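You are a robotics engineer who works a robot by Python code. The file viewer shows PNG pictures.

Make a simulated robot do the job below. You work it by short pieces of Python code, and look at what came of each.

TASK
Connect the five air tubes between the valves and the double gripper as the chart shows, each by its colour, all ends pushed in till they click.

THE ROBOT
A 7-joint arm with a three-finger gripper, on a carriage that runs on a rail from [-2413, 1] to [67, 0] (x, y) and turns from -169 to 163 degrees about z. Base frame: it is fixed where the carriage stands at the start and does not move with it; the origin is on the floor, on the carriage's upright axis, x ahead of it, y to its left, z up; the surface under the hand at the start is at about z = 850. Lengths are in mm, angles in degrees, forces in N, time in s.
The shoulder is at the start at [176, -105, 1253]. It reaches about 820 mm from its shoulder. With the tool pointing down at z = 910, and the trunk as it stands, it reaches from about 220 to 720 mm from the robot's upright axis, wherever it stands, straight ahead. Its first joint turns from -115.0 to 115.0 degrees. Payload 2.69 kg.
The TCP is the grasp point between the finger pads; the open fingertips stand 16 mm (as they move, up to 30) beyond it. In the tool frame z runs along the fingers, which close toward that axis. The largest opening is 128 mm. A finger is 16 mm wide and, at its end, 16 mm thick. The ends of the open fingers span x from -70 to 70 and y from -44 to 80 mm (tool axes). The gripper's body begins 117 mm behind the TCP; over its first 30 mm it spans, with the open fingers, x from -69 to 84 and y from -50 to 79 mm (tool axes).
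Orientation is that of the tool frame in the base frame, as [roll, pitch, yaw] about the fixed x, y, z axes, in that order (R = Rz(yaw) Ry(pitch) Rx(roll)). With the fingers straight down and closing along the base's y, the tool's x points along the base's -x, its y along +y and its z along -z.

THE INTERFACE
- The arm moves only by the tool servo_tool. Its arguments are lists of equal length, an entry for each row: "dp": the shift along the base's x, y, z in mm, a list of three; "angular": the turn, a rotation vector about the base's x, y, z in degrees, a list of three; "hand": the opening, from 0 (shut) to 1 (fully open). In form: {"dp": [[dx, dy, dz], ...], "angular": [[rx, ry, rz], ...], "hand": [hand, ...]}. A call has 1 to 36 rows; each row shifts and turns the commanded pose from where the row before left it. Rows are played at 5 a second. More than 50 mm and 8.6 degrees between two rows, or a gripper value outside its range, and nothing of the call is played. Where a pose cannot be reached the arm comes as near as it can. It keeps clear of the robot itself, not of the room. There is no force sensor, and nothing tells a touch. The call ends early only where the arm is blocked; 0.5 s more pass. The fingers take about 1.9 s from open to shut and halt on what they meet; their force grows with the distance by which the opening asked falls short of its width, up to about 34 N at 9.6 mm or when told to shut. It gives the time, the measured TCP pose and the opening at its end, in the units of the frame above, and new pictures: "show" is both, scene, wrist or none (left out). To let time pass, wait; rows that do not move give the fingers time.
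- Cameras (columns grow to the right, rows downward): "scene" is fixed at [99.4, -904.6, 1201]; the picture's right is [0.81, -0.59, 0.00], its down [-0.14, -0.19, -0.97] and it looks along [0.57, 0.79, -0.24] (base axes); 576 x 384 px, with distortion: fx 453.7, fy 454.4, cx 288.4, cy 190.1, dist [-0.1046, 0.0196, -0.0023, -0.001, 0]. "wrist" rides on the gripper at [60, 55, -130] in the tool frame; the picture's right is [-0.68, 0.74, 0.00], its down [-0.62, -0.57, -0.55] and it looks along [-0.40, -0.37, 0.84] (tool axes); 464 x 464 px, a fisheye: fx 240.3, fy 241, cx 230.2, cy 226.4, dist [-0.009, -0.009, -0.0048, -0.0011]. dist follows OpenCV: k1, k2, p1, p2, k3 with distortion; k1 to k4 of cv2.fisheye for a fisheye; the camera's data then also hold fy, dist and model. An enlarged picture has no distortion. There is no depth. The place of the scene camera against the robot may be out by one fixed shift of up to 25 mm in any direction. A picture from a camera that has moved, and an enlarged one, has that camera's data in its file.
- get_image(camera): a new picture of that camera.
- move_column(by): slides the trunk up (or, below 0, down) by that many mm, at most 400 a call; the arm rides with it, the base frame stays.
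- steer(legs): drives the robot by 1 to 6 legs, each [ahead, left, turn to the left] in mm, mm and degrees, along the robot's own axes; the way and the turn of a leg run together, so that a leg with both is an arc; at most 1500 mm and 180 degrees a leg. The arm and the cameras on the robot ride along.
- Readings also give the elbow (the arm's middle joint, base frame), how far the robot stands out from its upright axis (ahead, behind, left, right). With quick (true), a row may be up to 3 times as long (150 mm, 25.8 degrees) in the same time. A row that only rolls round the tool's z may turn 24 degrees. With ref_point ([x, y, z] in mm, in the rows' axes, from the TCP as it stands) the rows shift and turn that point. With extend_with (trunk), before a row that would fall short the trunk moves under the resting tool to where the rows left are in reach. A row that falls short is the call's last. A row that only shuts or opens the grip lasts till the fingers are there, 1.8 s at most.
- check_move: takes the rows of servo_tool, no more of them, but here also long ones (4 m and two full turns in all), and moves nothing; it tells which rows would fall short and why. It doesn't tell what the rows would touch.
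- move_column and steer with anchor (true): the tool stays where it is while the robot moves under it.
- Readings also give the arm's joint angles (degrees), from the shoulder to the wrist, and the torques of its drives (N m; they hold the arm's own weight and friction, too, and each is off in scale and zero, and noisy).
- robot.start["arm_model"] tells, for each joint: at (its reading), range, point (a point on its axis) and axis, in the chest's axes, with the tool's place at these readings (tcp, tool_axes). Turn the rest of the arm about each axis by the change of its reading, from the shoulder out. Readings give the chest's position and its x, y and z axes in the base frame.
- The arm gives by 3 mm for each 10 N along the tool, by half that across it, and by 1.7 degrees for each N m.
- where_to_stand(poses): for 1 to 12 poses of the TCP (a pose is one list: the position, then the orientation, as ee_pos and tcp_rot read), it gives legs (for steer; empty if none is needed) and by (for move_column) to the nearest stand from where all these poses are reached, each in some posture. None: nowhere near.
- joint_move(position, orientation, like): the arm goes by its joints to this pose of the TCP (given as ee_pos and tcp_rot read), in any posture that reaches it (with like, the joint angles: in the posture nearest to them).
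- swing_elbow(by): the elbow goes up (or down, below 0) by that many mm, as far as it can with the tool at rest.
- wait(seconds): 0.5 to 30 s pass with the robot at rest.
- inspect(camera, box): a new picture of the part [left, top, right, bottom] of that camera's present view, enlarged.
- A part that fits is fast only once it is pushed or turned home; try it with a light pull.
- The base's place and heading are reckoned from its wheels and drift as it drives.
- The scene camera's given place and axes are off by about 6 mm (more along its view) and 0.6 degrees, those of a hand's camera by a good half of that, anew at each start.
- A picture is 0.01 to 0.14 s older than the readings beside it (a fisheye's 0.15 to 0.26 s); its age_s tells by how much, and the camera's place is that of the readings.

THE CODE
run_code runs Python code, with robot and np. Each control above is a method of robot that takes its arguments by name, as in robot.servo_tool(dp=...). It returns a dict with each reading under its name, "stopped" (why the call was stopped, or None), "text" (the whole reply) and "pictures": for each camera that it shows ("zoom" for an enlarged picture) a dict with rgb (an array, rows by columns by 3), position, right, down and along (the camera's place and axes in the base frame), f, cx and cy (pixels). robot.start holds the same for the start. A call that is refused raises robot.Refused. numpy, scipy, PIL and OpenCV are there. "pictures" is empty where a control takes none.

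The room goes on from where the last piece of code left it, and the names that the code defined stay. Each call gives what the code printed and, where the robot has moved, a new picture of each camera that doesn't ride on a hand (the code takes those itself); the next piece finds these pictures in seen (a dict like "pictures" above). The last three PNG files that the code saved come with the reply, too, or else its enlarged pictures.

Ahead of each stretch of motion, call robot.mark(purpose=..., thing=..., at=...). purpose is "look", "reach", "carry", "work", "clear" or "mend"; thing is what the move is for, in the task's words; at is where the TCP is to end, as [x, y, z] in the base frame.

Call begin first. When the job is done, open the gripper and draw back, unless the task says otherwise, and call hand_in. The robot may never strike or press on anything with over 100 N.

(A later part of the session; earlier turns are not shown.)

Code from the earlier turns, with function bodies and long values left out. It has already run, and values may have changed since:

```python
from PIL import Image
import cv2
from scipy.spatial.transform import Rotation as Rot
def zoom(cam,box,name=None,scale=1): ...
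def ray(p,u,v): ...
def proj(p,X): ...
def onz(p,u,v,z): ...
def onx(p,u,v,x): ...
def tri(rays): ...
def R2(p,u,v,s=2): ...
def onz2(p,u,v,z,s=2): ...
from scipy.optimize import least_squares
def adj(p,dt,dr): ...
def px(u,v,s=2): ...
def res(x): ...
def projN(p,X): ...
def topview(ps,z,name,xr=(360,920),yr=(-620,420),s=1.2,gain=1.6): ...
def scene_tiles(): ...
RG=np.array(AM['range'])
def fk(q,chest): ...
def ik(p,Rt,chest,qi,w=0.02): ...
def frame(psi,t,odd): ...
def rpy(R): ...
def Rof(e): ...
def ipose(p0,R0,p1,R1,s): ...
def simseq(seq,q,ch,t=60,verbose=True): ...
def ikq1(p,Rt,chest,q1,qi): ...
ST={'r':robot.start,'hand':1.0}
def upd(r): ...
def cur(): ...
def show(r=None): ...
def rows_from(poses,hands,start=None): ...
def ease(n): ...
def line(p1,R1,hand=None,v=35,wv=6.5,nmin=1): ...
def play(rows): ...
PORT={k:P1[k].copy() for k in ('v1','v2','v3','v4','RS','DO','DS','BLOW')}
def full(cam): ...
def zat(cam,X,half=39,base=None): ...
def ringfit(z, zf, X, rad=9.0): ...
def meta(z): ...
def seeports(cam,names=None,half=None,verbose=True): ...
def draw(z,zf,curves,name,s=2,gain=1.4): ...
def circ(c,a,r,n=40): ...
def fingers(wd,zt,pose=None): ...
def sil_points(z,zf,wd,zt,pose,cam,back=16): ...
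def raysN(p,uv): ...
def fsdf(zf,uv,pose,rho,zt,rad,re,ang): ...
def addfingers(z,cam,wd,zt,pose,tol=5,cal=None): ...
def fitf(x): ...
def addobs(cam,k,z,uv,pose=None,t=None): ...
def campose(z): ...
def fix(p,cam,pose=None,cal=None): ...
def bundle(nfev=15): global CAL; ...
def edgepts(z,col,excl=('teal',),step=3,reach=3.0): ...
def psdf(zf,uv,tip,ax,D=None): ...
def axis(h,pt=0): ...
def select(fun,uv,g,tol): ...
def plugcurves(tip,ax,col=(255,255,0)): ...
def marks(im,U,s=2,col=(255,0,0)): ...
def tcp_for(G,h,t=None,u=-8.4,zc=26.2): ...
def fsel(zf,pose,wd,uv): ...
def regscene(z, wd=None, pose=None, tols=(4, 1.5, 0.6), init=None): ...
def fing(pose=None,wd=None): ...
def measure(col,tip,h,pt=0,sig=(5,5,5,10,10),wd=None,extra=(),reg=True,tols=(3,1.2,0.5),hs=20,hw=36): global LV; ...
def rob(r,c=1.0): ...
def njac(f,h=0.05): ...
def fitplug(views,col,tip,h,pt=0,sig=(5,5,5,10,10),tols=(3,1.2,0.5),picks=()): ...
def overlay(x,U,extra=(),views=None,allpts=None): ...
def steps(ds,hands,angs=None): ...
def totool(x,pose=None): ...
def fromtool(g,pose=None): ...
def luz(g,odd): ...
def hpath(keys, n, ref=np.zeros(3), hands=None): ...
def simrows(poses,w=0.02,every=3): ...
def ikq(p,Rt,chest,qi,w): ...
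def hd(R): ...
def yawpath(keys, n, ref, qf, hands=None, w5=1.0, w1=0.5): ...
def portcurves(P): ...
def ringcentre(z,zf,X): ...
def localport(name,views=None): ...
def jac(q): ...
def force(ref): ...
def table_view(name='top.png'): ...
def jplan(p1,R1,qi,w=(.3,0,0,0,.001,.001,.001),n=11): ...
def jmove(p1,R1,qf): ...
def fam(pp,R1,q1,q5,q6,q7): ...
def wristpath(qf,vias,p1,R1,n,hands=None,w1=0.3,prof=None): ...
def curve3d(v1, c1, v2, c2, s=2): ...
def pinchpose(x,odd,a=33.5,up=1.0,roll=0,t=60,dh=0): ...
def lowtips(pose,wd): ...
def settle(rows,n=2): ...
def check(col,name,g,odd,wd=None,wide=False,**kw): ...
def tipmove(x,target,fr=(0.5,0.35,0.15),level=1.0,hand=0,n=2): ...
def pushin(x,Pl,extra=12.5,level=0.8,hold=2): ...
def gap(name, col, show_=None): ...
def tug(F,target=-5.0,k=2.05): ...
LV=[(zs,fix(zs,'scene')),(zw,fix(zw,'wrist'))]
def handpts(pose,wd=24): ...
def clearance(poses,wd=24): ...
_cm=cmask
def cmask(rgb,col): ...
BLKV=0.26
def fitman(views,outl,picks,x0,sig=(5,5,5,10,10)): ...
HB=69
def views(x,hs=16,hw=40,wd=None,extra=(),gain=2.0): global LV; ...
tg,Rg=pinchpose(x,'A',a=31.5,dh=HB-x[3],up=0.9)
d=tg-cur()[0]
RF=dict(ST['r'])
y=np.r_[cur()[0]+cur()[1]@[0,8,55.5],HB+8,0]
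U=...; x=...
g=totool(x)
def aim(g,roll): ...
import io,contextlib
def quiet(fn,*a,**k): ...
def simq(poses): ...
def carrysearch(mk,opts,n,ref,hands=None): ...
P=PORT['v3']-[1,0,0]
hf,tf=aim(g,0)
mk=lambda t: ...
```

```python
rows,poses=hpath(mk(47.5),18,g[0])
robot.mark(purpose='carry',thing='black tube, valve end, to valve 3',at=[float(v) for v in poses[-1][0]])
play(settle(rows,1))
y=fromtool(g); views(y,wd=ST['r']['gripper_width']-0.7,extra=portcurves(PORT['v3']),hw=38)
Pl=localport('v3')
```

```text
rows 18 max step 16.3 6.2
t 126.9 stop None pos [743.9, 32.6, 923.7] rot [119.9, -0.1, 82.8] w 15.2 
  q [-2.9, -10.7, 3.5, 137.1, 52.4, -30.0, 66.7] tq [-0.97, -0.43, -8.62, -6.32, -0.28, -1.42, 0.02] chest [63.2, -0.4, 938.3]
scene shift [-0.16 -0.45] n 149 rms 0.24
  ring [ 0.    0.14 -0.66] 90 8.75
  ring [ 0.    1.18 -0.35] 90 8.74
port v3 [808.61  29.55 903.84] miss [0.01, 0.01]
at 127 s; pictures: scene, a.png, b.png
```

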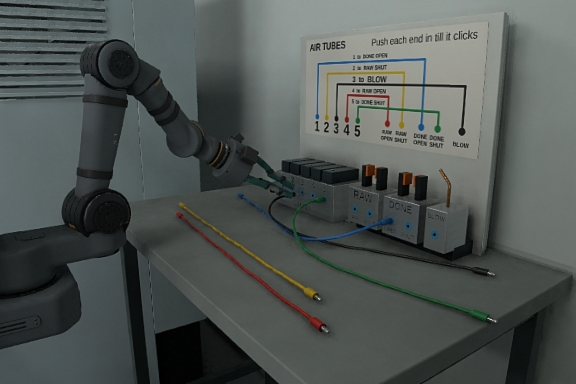

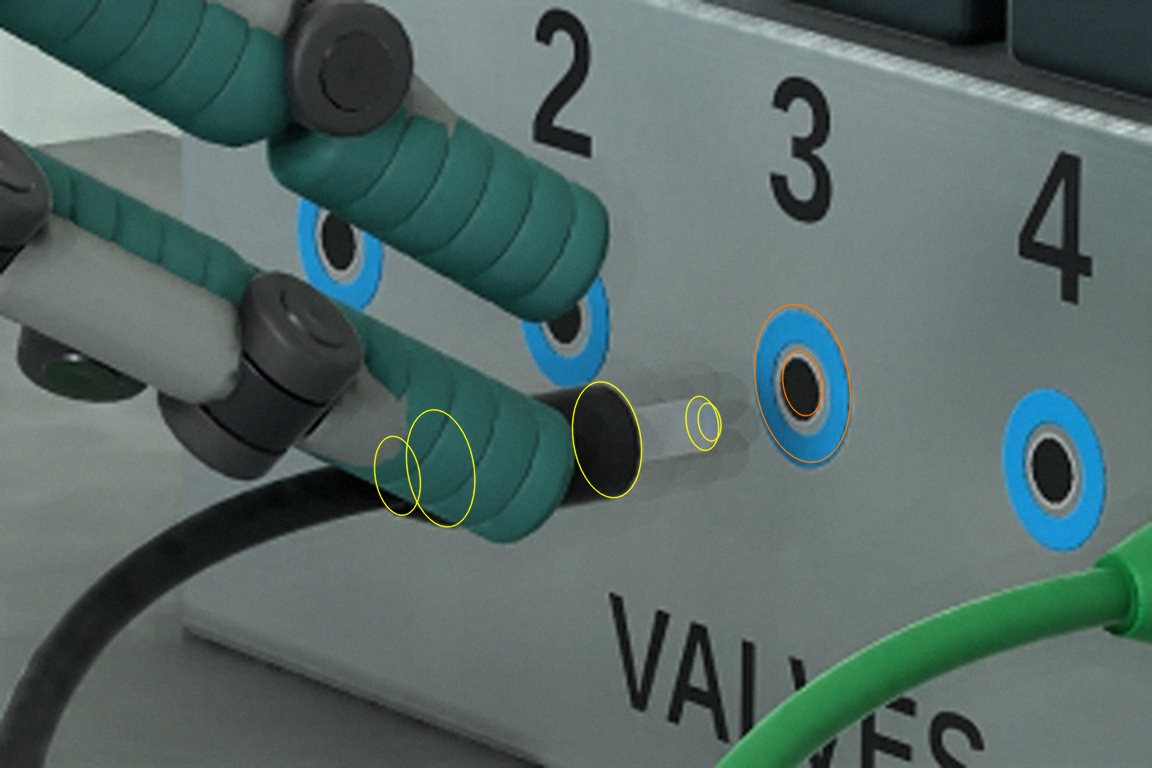

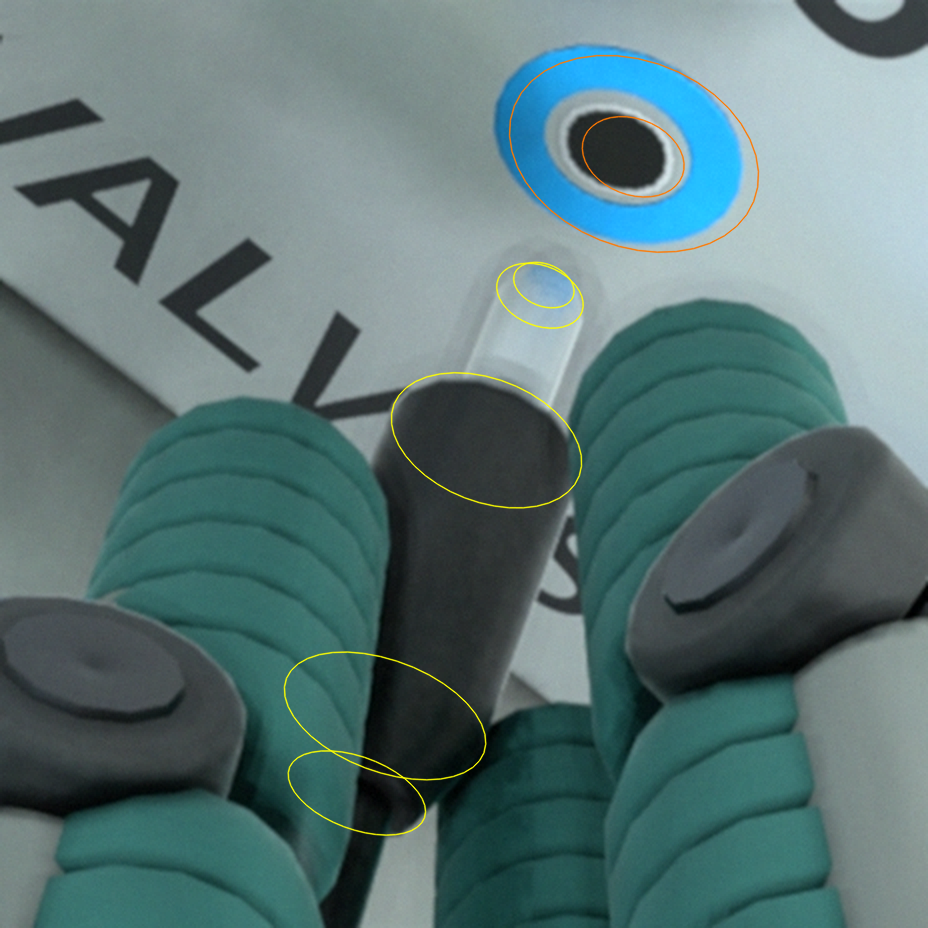

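```python
print(y,y[:3]-Pl)
tipmove(y,Pl-[2.5,0,0],n=2); REF=dict(ST['r'])
y=fromtool(g); views(y,wd=ST['r']['gripper_width']-0.7,hw=34,hs=14)
Pl=localport('v3'); print(y,y[:3]-Pl)
```

```text
[796.36  30.07 901.68   0.18   0.  ] [-12.25   0.52  -2.15]
t 130.0 stop None pos [750.9, 32.5, 927.0] rot [120.1, -0.1, 83.0] w 15.2 
  q [-3.0, -9.8, 4.6, 134.7, 52.8, -28.4, 64.8] tq [-0.41, -0.98, -8.98, -6.08, -0.44, -1.52, 0.07] chest [63.1, -0.5, 938.3]
scene shift [-2.43 -0.66] n 169 rms 0.24
  ring [ 0.    3.61 -1.43] 80 8.77
  ring [ 0.    0.33 -2.6 ] 63 8.88
port v3 [806.26  29.93 903.97] miss [0.03, 0.04]
[803.29  30.16 904.8    0.38  -0.19] [-2.97  0.23  0.83]
at 130 s; pictures: scene, a.png, b.png
```

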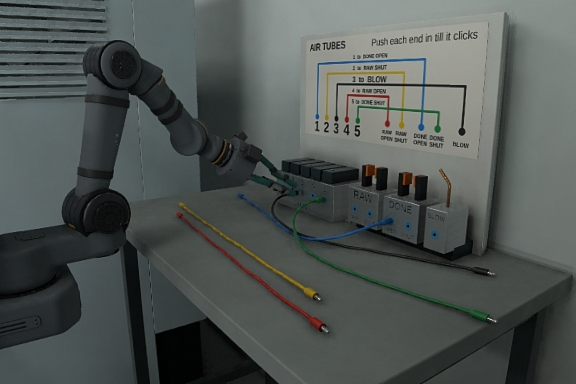

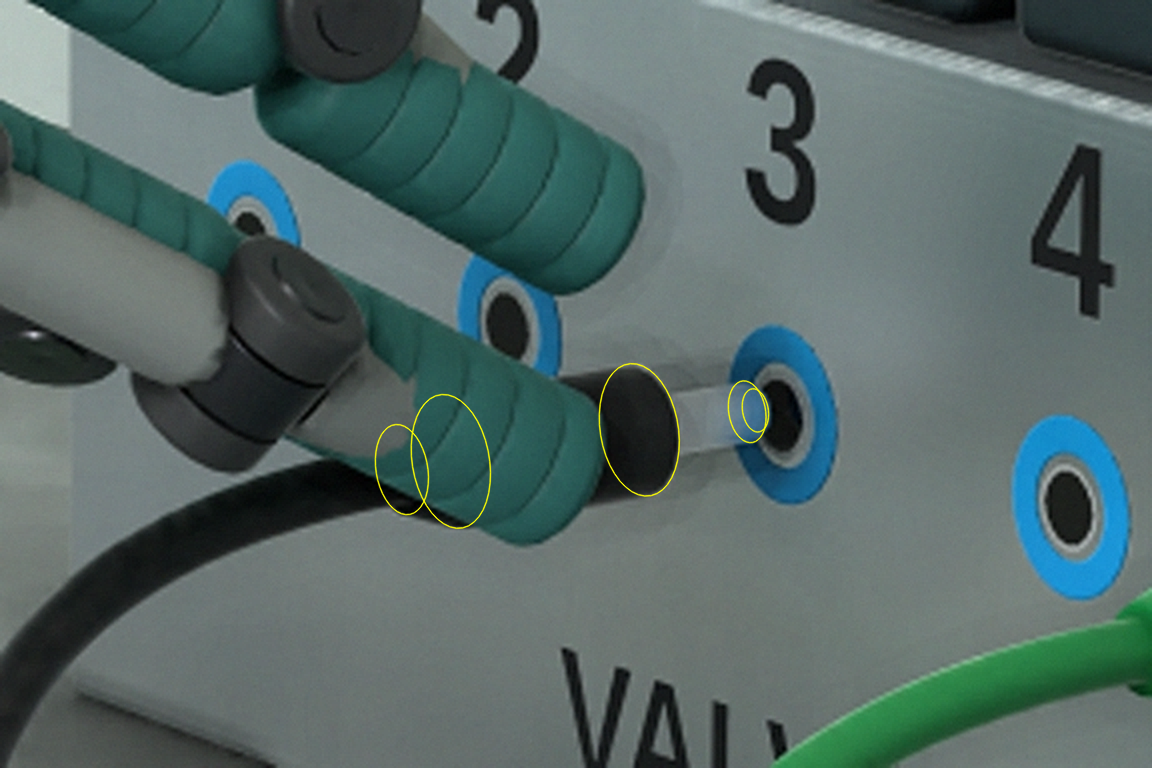

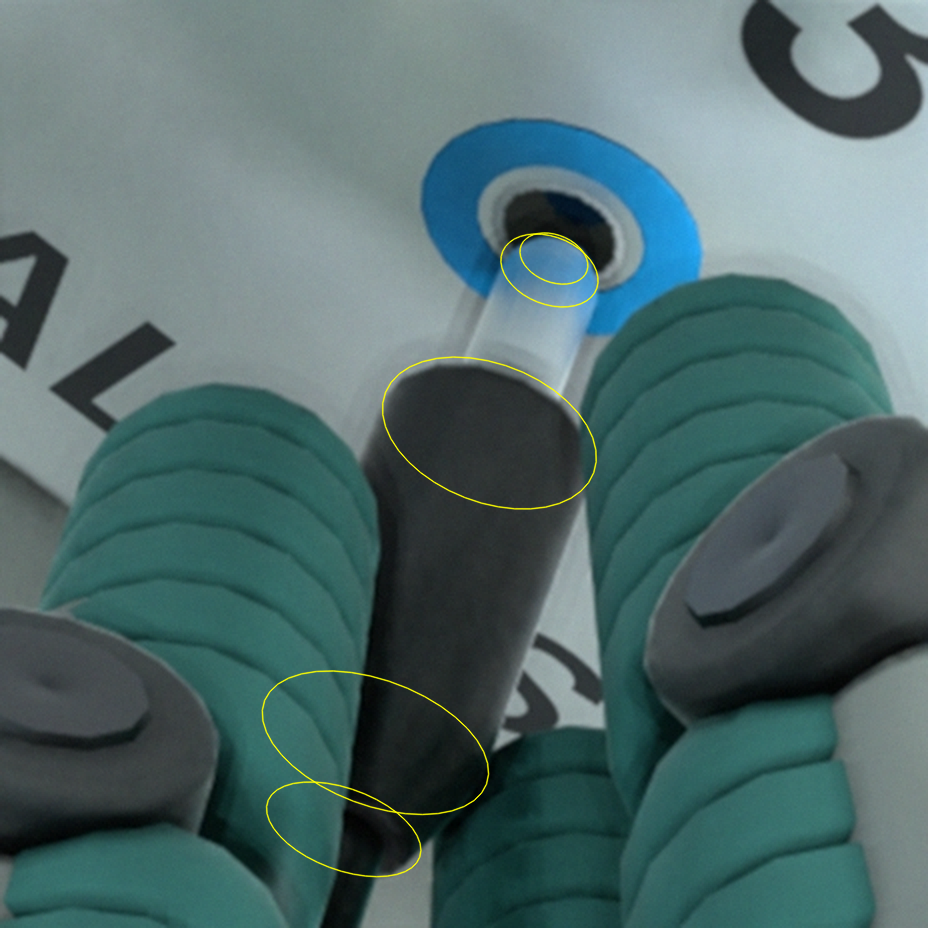

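```python
y[2]-=0.25
robot.mark(purpose='work',thing='black tube, press home in valve 3 and try with a light pull',at=[768,32,926])
pushin(y,Pl,10.5,level=0); F=force(REF); print(gap('v3','blk','c.png'))
```

```text
t 132.1 stop None pos [769.9, 31.5, 926.7] rot [120.8, -0.2, 83.0] w 14.8 
  q [-3.1, -8.3, 8.2, 129.5, 53.0, -25.3, 61.8] tq [0.81, 0.49, -8.34, -11.72, -0.98, -3.36, 0.09] chest [60.9, 0.2, 937.5]
push force (N) [21.5 -1.4 -2.9]
[(-1.38, 0.46), (-0.72, 0.79), (0.33, 1.48)]
at 132 s; pictures: scene, c.png
```

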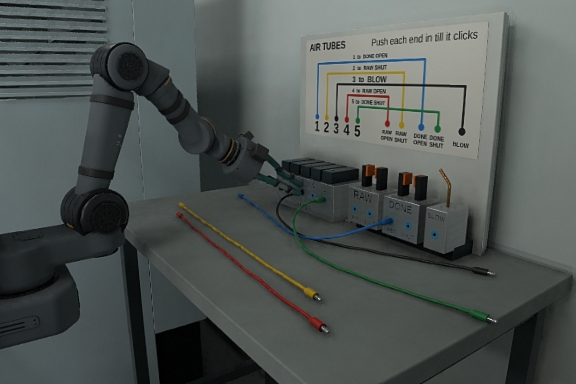

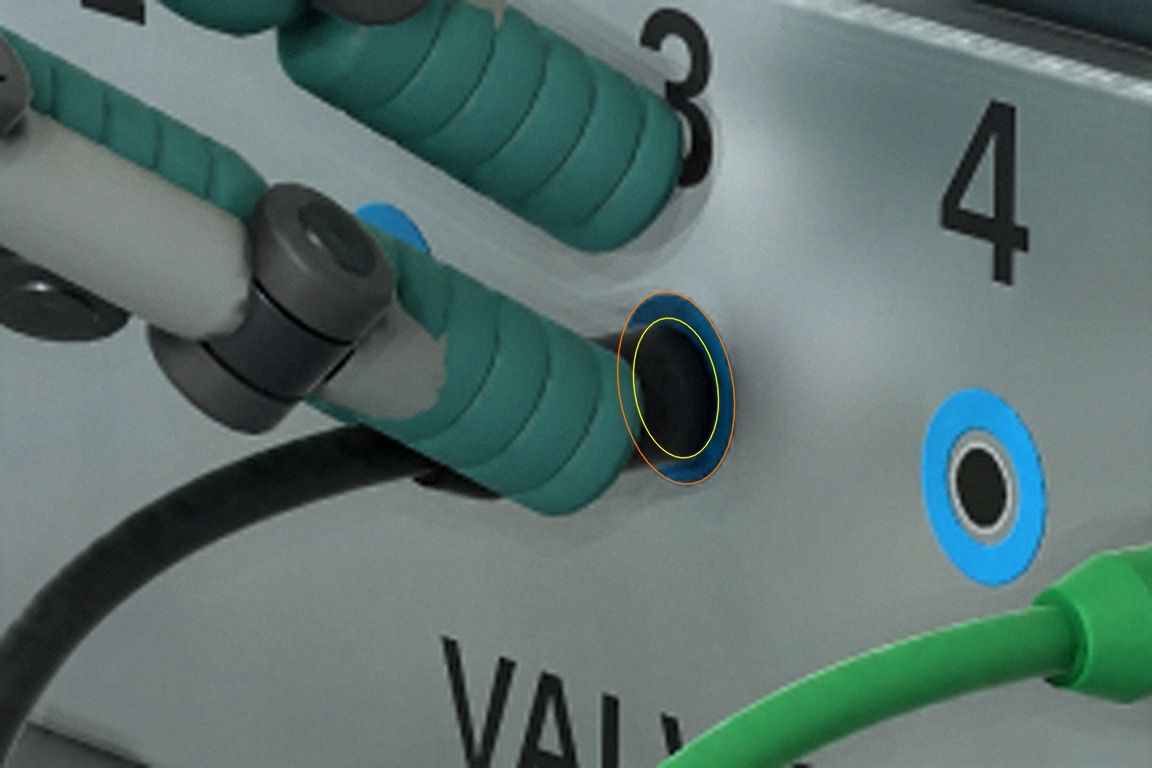

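```python
def maingap(name,col,sh=None): return max(gap(name,col,sh),key=lambda a:a[1])[0]
F=tug(F,-4.5); print(gap('v3','blk'))
for i in range(4):
    r=upd(robot.servo_tool(**settle(steps([[-1.2,0,0]],[0]),1))); G_=gap('v3','blk'); print(r['ee_pos'],r['gripper_width'],G_,end=' '); force(REF)
    if max(G_,key=lambda a:a[1])[0]>0.7: break
gap('v3','blk','c.png')
```

```text
t 135.0 stop None pos [769.6, 31.5, 926.4] rot [120.0, -0.1, 83.1] w 14.8 
  q [-2.4, -9.8, 7.7, 131.2, 51.6, -27.7, 65.0] tq [0.68, -0.43, -8.58, -4.8, -0.04, -1.28, 0.13] chest [64.2, -1.1, 938.1]
push force (N) [-3.3 -1.6 -0.4]
[(-0.67, 0.8), (0.38, 1.53)]
[769.5, 31.5, 926.3] 14.8 [(-1.38, 0.47), (-0.62, 0.85), (0.43, 1.49)] push force (N) [-9.2 -1.4  1. ]
[769.4, 31.5, 926.3] 14.8 [(-1.38, 0.46), (-0.62, 0.88), (0.48, 1.45)] push force (N) [-12.7  -1.8   2. ]
[768.2, 31.1, 927.1] 14.8 [(-1.38, 0.44), (-0.52, 1.17), (0.73, 1.08)] push force (N) [-11.4  -2.2   0.3]
[767.8, 31.6, 926.6] 14.8 [(-1.38, 0.45), (-0.07, 0.88), (1.13, 0.76), (2.13, 1.38)] push force (N) [-14.4  -1.7   1.6]
at 138 s; pictures: scene, c.png
```

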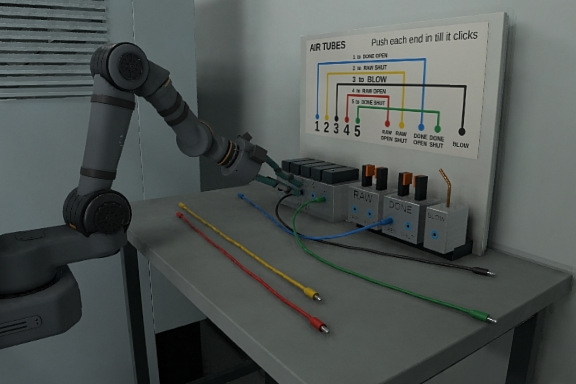

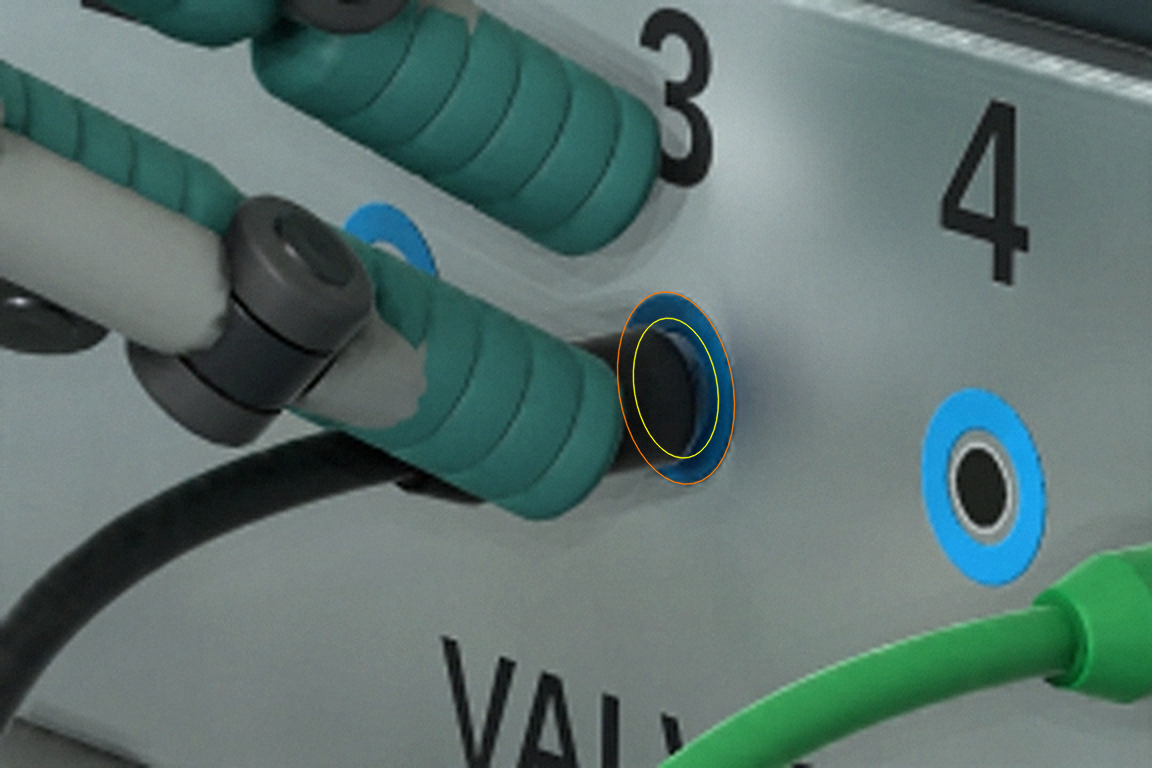

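```python
robot.mark(purpose='mend',thing='black tube: draw clear of valve 3 and press home again',at=[768,32,926])
play(settle(steps([[-3,0,0],[-4.5,0,0],[-3.5,0,0]],[0]*3),2)); REF=dict(ST['r'])
def cmask(rgb,col):
    if col!='blk': return _cm(rgb,col)
    f=cv2.GaussianBlur(rgb.astype(np.float32),(0,0),0.8); V=f.max(-1)/255; S=(f.max(-1)-f.min(-1))/(f.max(-1)+4)
    return (V<BLKV)&(S<0.22)
BLKV=0.19
x,g2,Pl=check('blk','v3',g,'A',wide=True)
def topclear(x,wd=None):
    p,R=cur(); wd=wd or ST['r']['gripper_width']-0.7; c=lowtips((p,R),wd); c=c[c[:,2].argmax()][:3]-R[:,2]*0.6; a=axis(*x[3:])
    return round(float((x[:3]-a*14-c)@a-5*np.sqrt(1-(R[:,2]@a)**2)-3),2)
print('top finger behind the sleeve front',topclear(x))
```

```text
t 138.9 stop None pos [750.8, 30.3, 925.9] rot [119.9, -0.1, 82.8] w 14.8 
  q [-2.8, -10.0, 4.7, 135.1, 52.1, -28.8, 65.7] tq [-0.18, -1.33, -8.83, -6.34, -0.47, -1.38, 0.1] chest [63.9, 0.4, 937.7]
scene shift [-0.72 -0.16] n 136 rms 0.26
plug [803.07  26.36 904.22  -3.08   0.97] sd [0.1  0.27 0.22 0.72 0.54] n [44, 60] rms 0.12
in hand (l,u,z): tip [ 2.6   7.3  56.19] yaw 4.1 angle to fingers 30.9 at a=33.5 [ 0.19 -9.84 27.51]
  ring [ 0.    1.09 -0.53] 79 8.76
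  ring [ 0.   -1.24 -0.83] 71 8.82
port v3 [806.87  28.02 904.82] miss [0.17, 0.16]
tip-port [-3.8  -1.66 -0.6 ] heading, pitch [-3.08  0.97]
top finger behind the sleeve front 2.78
at 139 s; pictures: scene, a.png, b.png
```

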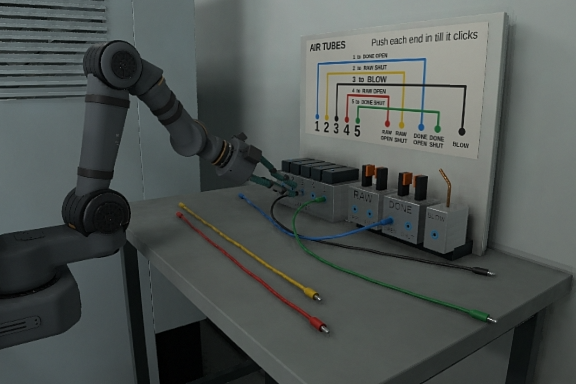

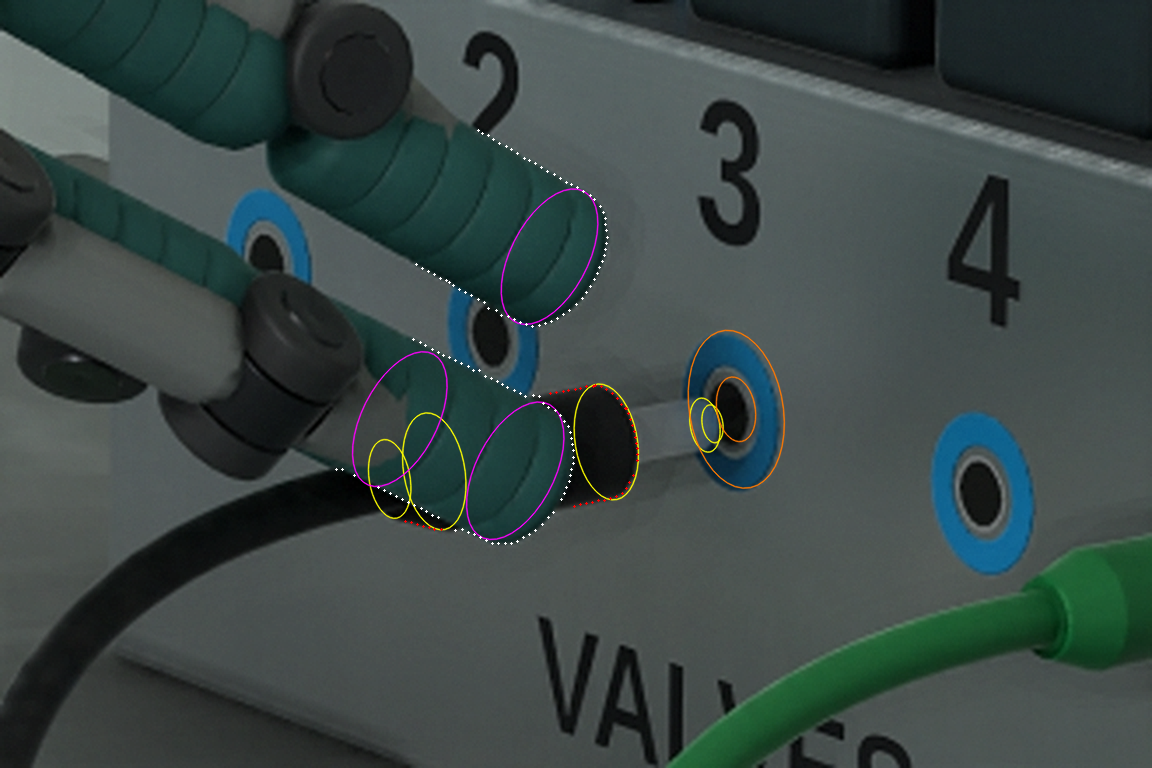

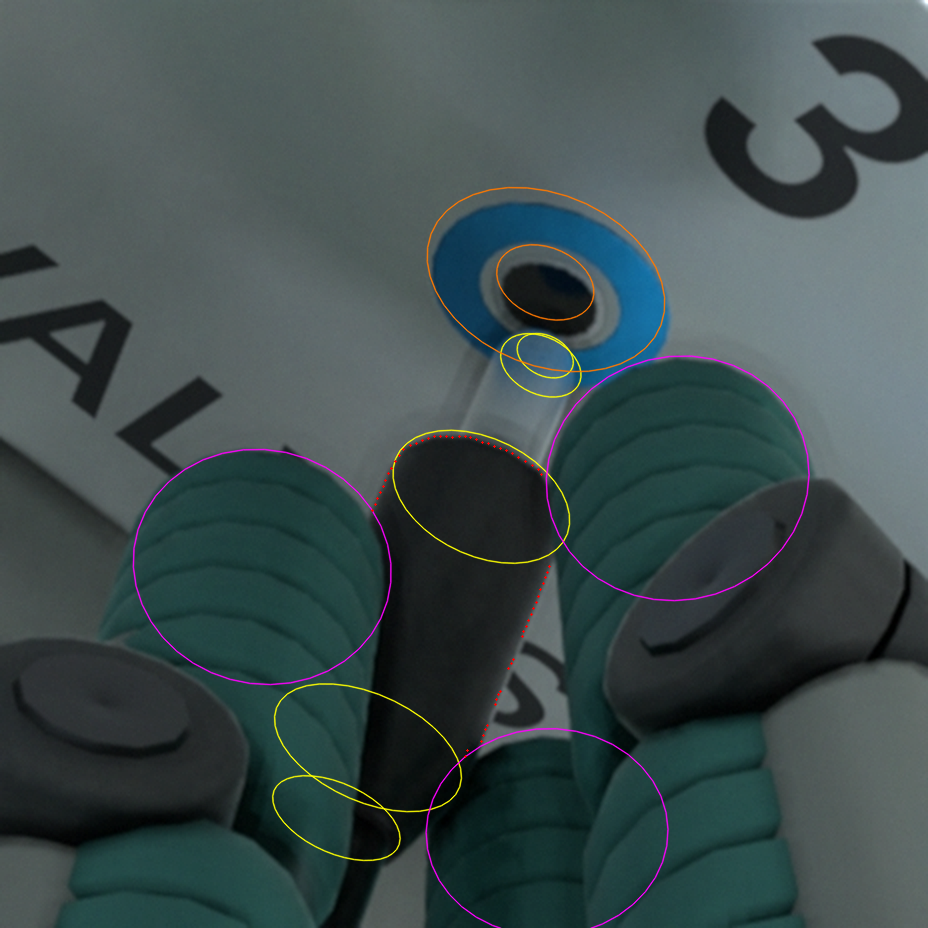

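```python
g=g2
def seat(col,name,odd,x,Pl,g,thing,extra=10.5):
    global REF
    tipmove(x,Pl-[2.5,0,0],n=2); REF=dict(ST['r'])
    x,g,Pl=check(col,name,g,odd); e=x[:3]-Pl; tc=topclear(x); print('top finger clear',tc)
    if not(np.hypot(e[1],e[2])<1.6 and -5<e[0]<-0.3 and abs(x[3])<3 and abs(x[4])<3 and tc>0.8): print('NOT PUSHED'); return x,g,Pl,None
    robot.mark(purpose='work',thing=thing,at=[float(v) for v in cur()[0]+[16.5,0,0]])
    pushin(x,Pl,extra,level=0.5); F=force(REF); G_=gap(name,col); print('gap pressed',G_)
    if max(G_,key=lambda a:a[1])[0]>0.6 or F[0]<14: print('NOT HOME?'); gap(name,col,'c.png'); return x,g,Pl,F
    F=tug(F,-4.5); print('gap pulled',gap(name,col,'c.png')); return x,g,Pl,F
x,g,Pl,F=seat('blk','v3','A',x,Pl,g,'black tube, press home in valve 3 and try with a light pull')
```

```text
t 142.0 stop None pos [751.6, 30.0, 929.0] rot [121.0, -0.1, 85.7] w 14.8 
  q [0.4, -12.2, 4.0, 134.0, 47.8, -24.2, 65.0] tq [-0.39, -0.95, -8.72, -6.22, -0.33, -1.46, 0.05] chest [64.0, 0.5, 937.7]
scene shift [-1.38  1.12] n 123 rms 0.29
plug [803.53  28.65 906.38  -0.5   -0.08] sd [0.11 0.28 0.23 0.7  0.54] n [36, 70] rms 0.11
in hand (l,u,z): tip [ 2.51  7.33 56.12] yaw 3.8 angle to fingers 30.9 at a=33.5 [ 0.28 -9.84 27.45]
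  ring [0.   2.19 0.55] 80 8.77
  ring [ 0.   -0.33 -0.31] 59 8.85
port v3 [806.65  29.   905.82] miss [0.01, 0.01]
tip-port [-3.13 -0.35  0.56] heading, pitch [-0.5  -0.08]
top finger clear 2.7
t 144.1 stop None pos [769.5, 29.8, 927.6] rot [122.1, -0.4, 86.2] w 14.8 
  q [0.4, -10.5, 7.6, 128.5, 47.4, -20.2, 61.9] tq [0.09, 0.06, -8.76, -12.36, -0.85, -3.7, 0.1] chest [61.8, 0.1, 937.9]
push force (N) [21.2 -0.2 -1.5]
gap pressed [(0.18, 1.84)]
t 145.1 stop None pos [769.1, 29.9, 927.2] rot [120.9, -0.1, 86.1] w 14.8 
  q [1.4, -12.6, 7.0, 130.4, 46.1, -23.1, 65.3] tq [0.18, -1.17, -9.08, -5.99, -0.21, -1.14, 0.09] chest [64.4, 0.3, 937.8]
push force (N) [-2.5 -0.3  0.4]
gap pulled [(0.23, 1.81)]
at 145 s; pictures: scene, a.png, b.png, c.png
```

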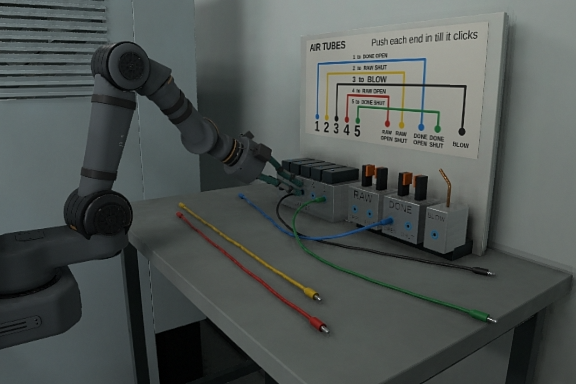

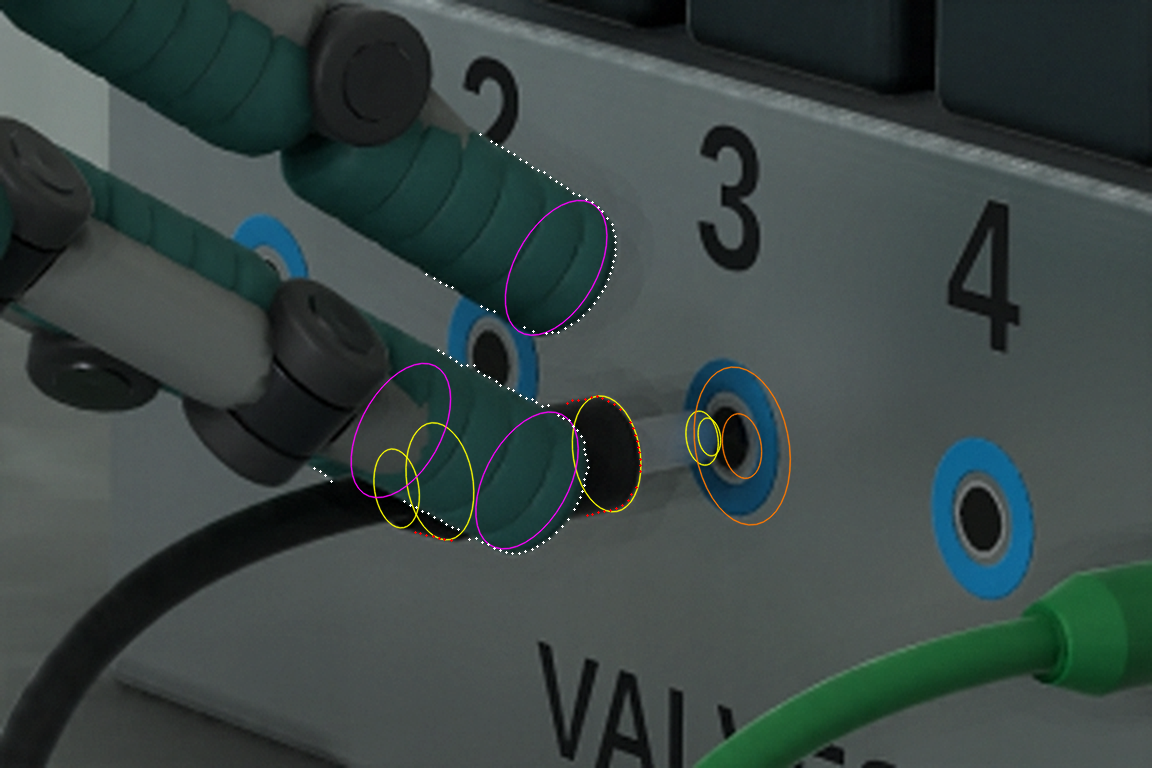

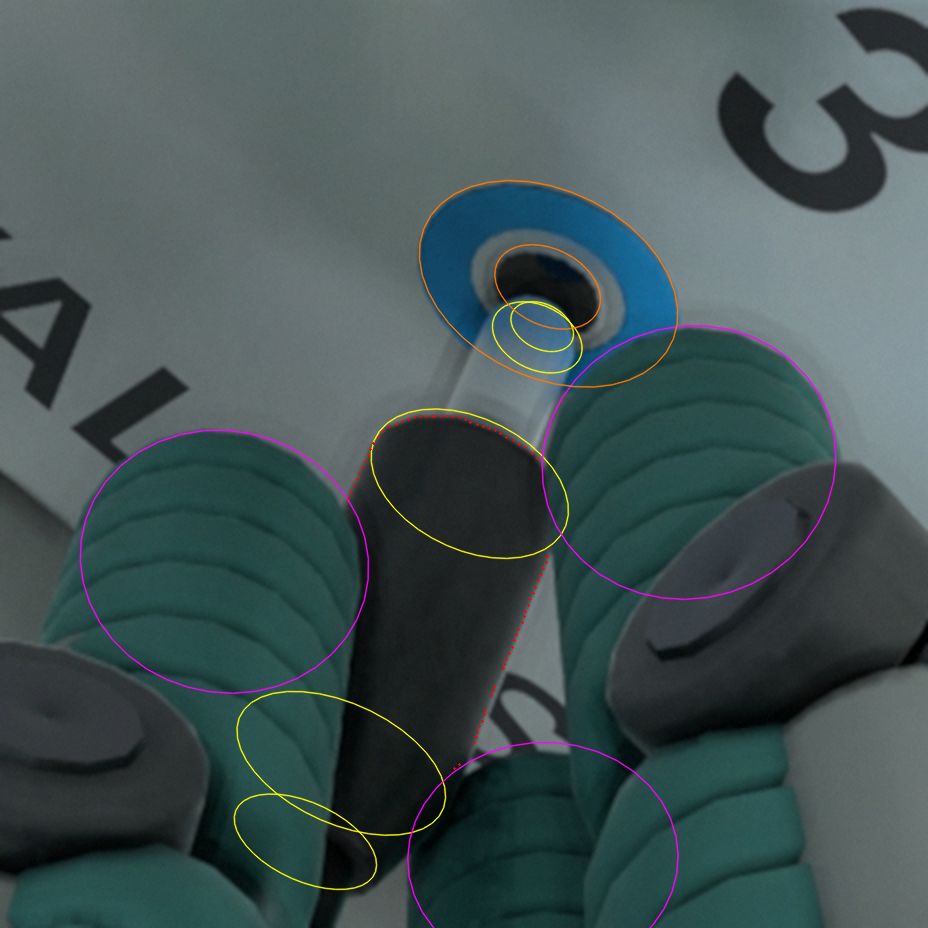

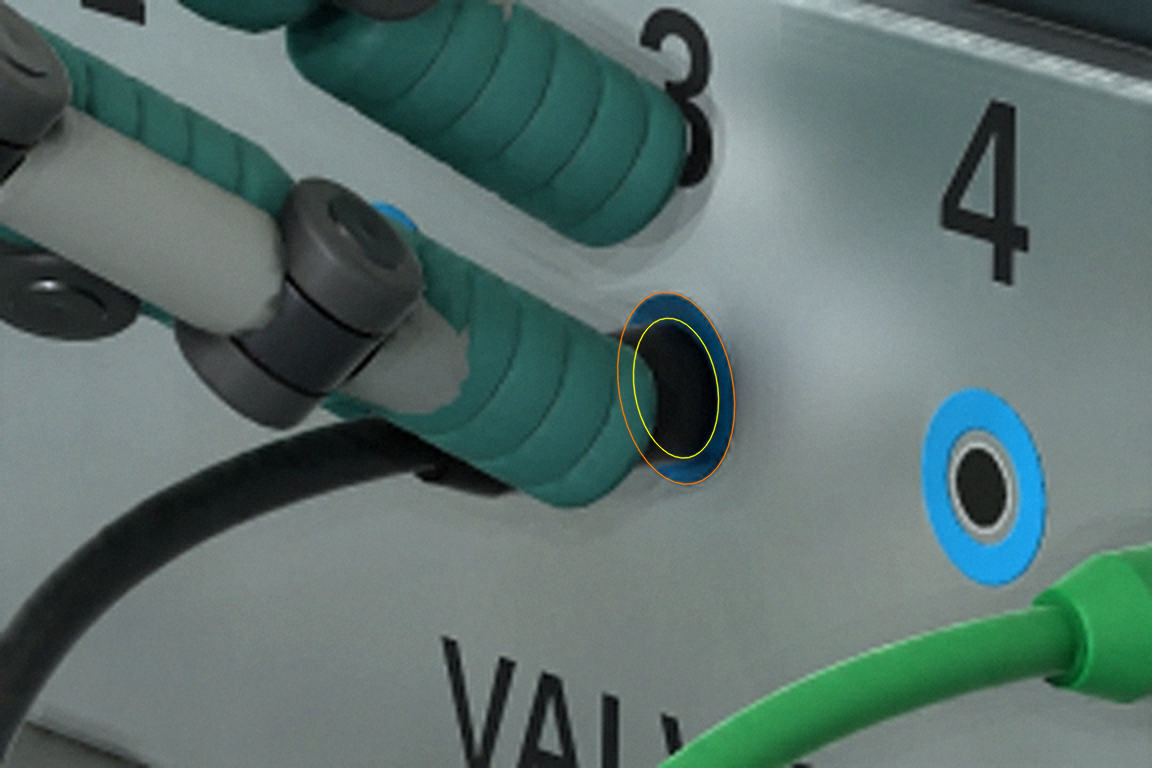

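```python
table_view()
def findplug(col,tip,h,name='a.png',hs=18,sig=(12,12,0.2,12,0.2)):
    z=zat('scene',np.array(tip)-axis(h)*22,hs); V=[(z,fix(z,'scene'))]
    x,U=fitplug(V,col,tip,h,0,sig=sig,tols=(8,4,2,1,0.5)); im=draw(z,V[0][1],plugcurves(x[:3],axis(*x[3:])),None); Image.fromarray(marks(im,U[0])).save(name); return x
xb_=findplug('blu',[760,278,856.6],76)
W_=full('wrist'); Image.fromarray(np.clip(W_['rgb']*1.4,0,255).astype(np.uint8)).resize((928,928),Image.LANCZOS).save('w1.png')
```

```text
plug [754.92 278.59 856.58  77.86  -0.09] sd [0.58 0.87 0.2  0.79 0.19] n [48] rms 0.19
at 150 s; pictures: top.png, a.png, w1.png
```

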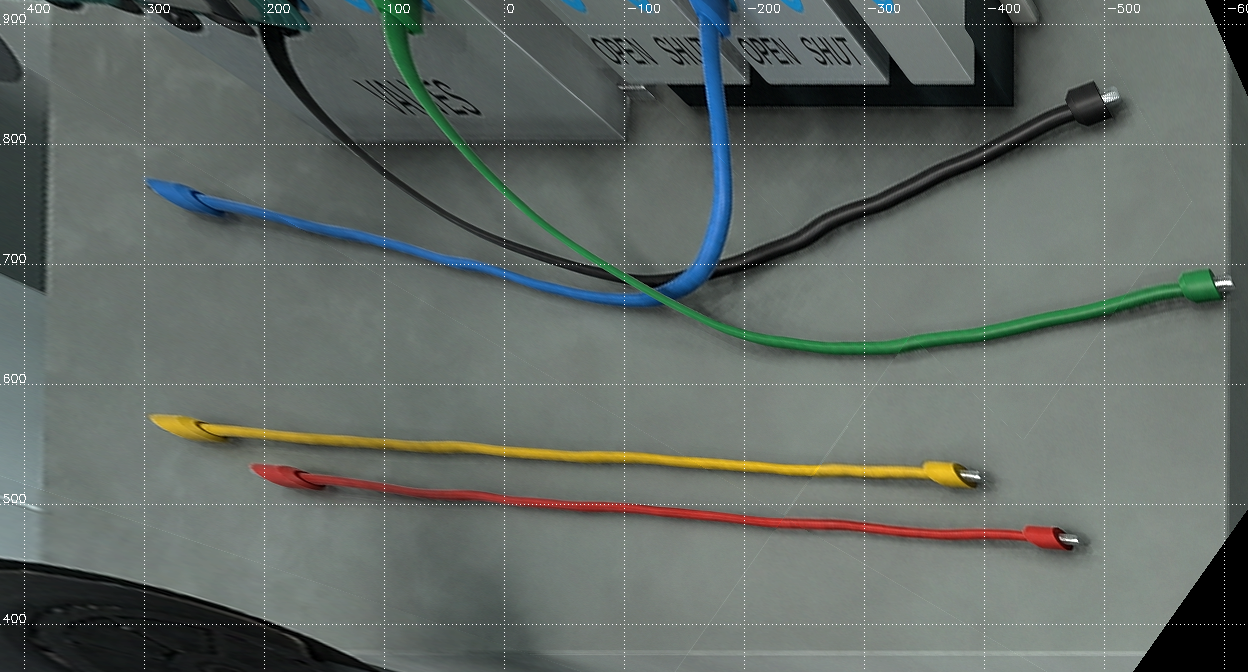

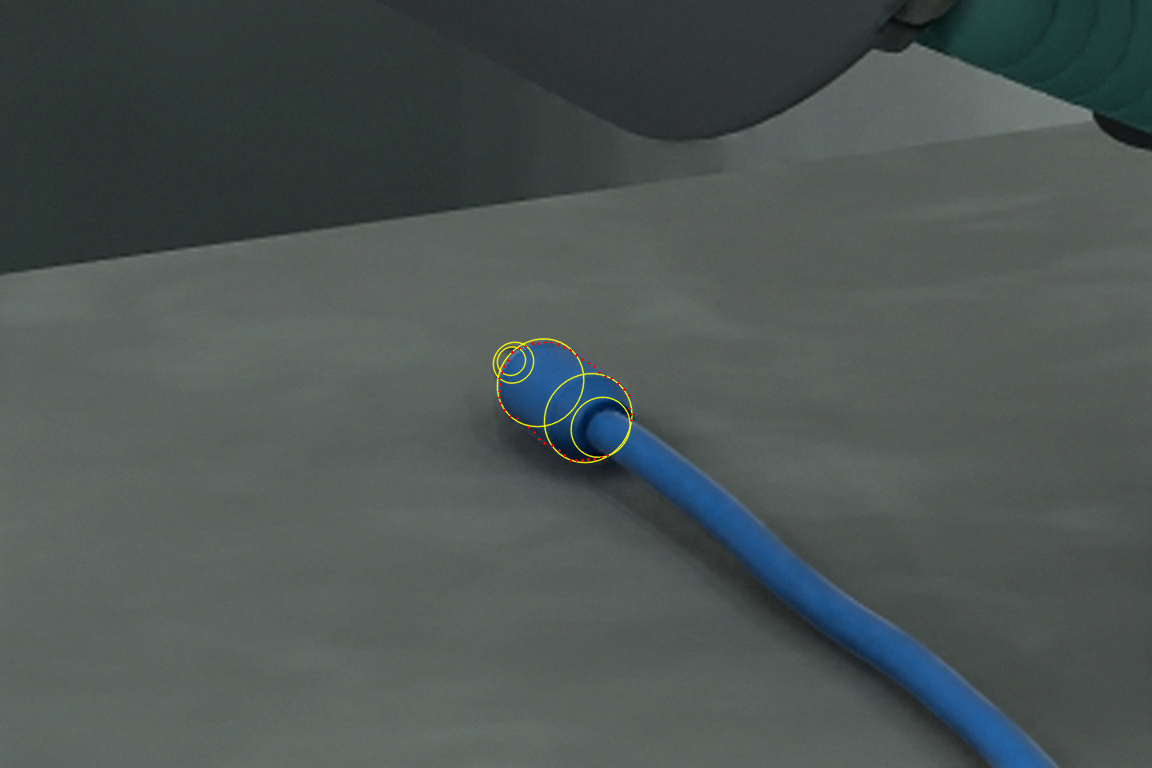

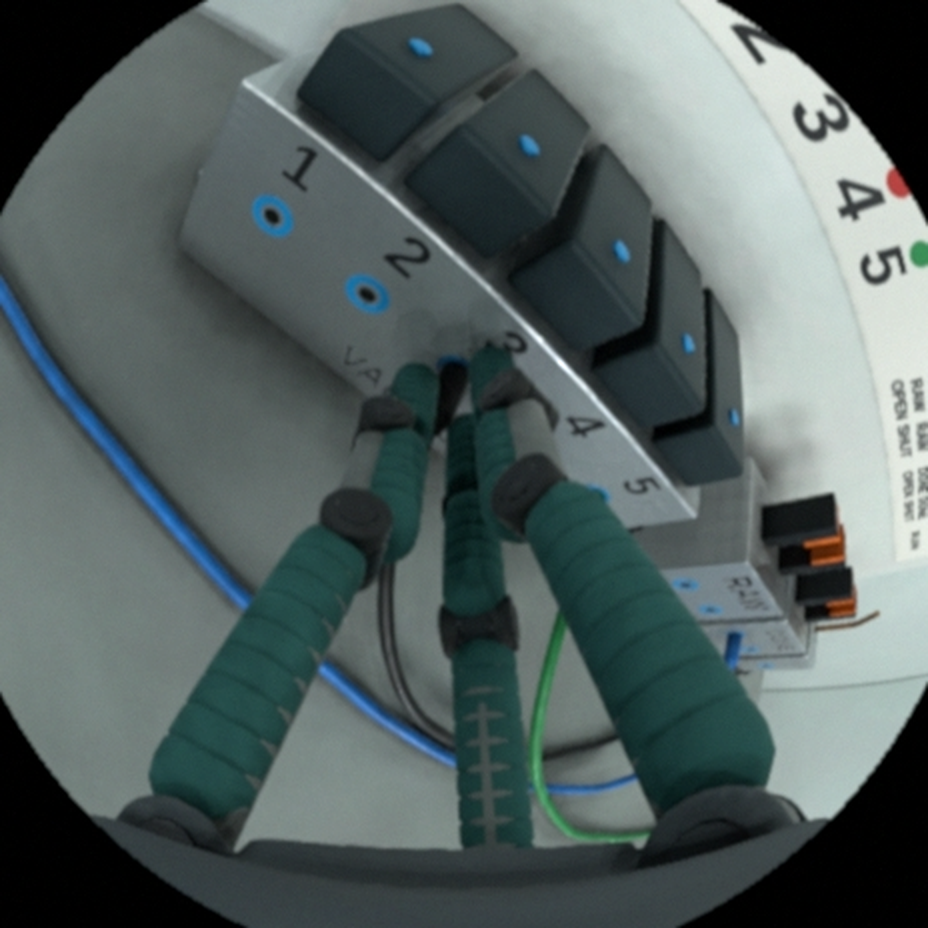

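```python
robot.mark(purpose='clear',thing='black tube at valve 3',at=[757,30,950])
def release():
    return play(steps([[0,0,0],[-4,0,5],[-8,0,18]],[22/128,22/128,0.22]))
release(); print(gap('v3','blk'))
tg,Rg=pinchpose(xb_,'A',a=33.5)
mk=lambda t:[([745,70,962],15,t,0),([738,160,935],50,(t+2*60)/3,0),(tg+[-1,-2,12],xb_[3],60,0)]
rows,poses=carrysearch(mk,(48,52,56,60),15,np.zeros(3))
```

```text
t 151.6 stop None pos [755.6, 30.3, 949.8] rot [120.9, -0.2, 86.5] w 27.8 
  q [-2.7, -6.2, 1.4, 130.7, 50.5, -17.3, 56.0] tq [-1.08, -0.41, -8.23, -6.5, -0.17, -1.39, 0.05] chest [64.0, 0.4, 937.8]
[(0.13, 3.64)]
48 [ 15. -18.  39.  87.  53.  72. -47.] err 0.0 margin 18 step 17 every row is in reach
52 [ 29. -37.  42.  80.  54.  68. -41.] err 0.0 margin 17 step 17 every row is in reach
56 [ 53. -67.  55.  54.  47.  69. -24.] err 0.0 margin 17 step 23 every row is in reach
60 [ 11. -14.  39.  88. -88. -72. 172.] err 0.1 margin 0 step 48 every row is in reach
best 48 {'valve': 22.8, 'sol': 14.9, 'grip': 159.5, 'jaws': 173.6, 'noz': 364.8, 'panel': 90.0, 'table': 13.7} max 7.3
at 152 s; pictures: scene, 441_zoom.png
```

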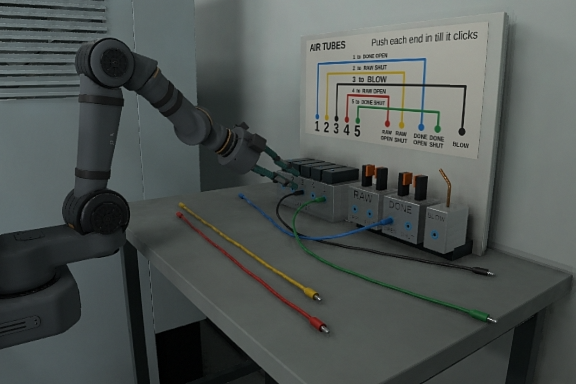

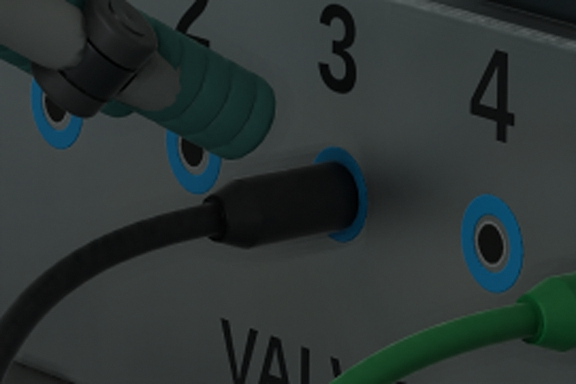

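```python
robot.mark(purpose='reach',thing='blue tube, valve end',at=[float(v) for v in tg])
play(settle(rows))
x=measure('blu',xb_[:3],xb_[3],0,sig=(6,6,0.8,6,0.3),tols=(6,3,1.2,0.5),hw=42,hs=16)
tg,Rg=pinchpose(x,'A',a=33.5,up=0.9); print('to go',tg-cur()[0],hd(cur()[1]))
```

```text
t 155.0 stop None pos [744.1, 226.2, 890.6] rot [120.1, 0.1, 167.7] w 27.8 
  q [6.2, -6.9, 37.9, 89.0, 50.9, 73.8, -49.6] tq [-0.52, -0.66, -15.06, -5.25, 1.5, 1.1, 0.01] chest [64.1, 0.2, 937.3]
scene shift [-1.37  0.6 ] n 92 rms 0.18
plug [753.47 280.25 856.57  80.22   0.02] sd [0.23 0.19 0.2  0.43 0.27] n [30, 81] rms 0.10
to go [  0.51   2.62 -13.1 ] [77.64 59.9  -0.12]
at 155 s; pictures: scene, a.png, b.png
```

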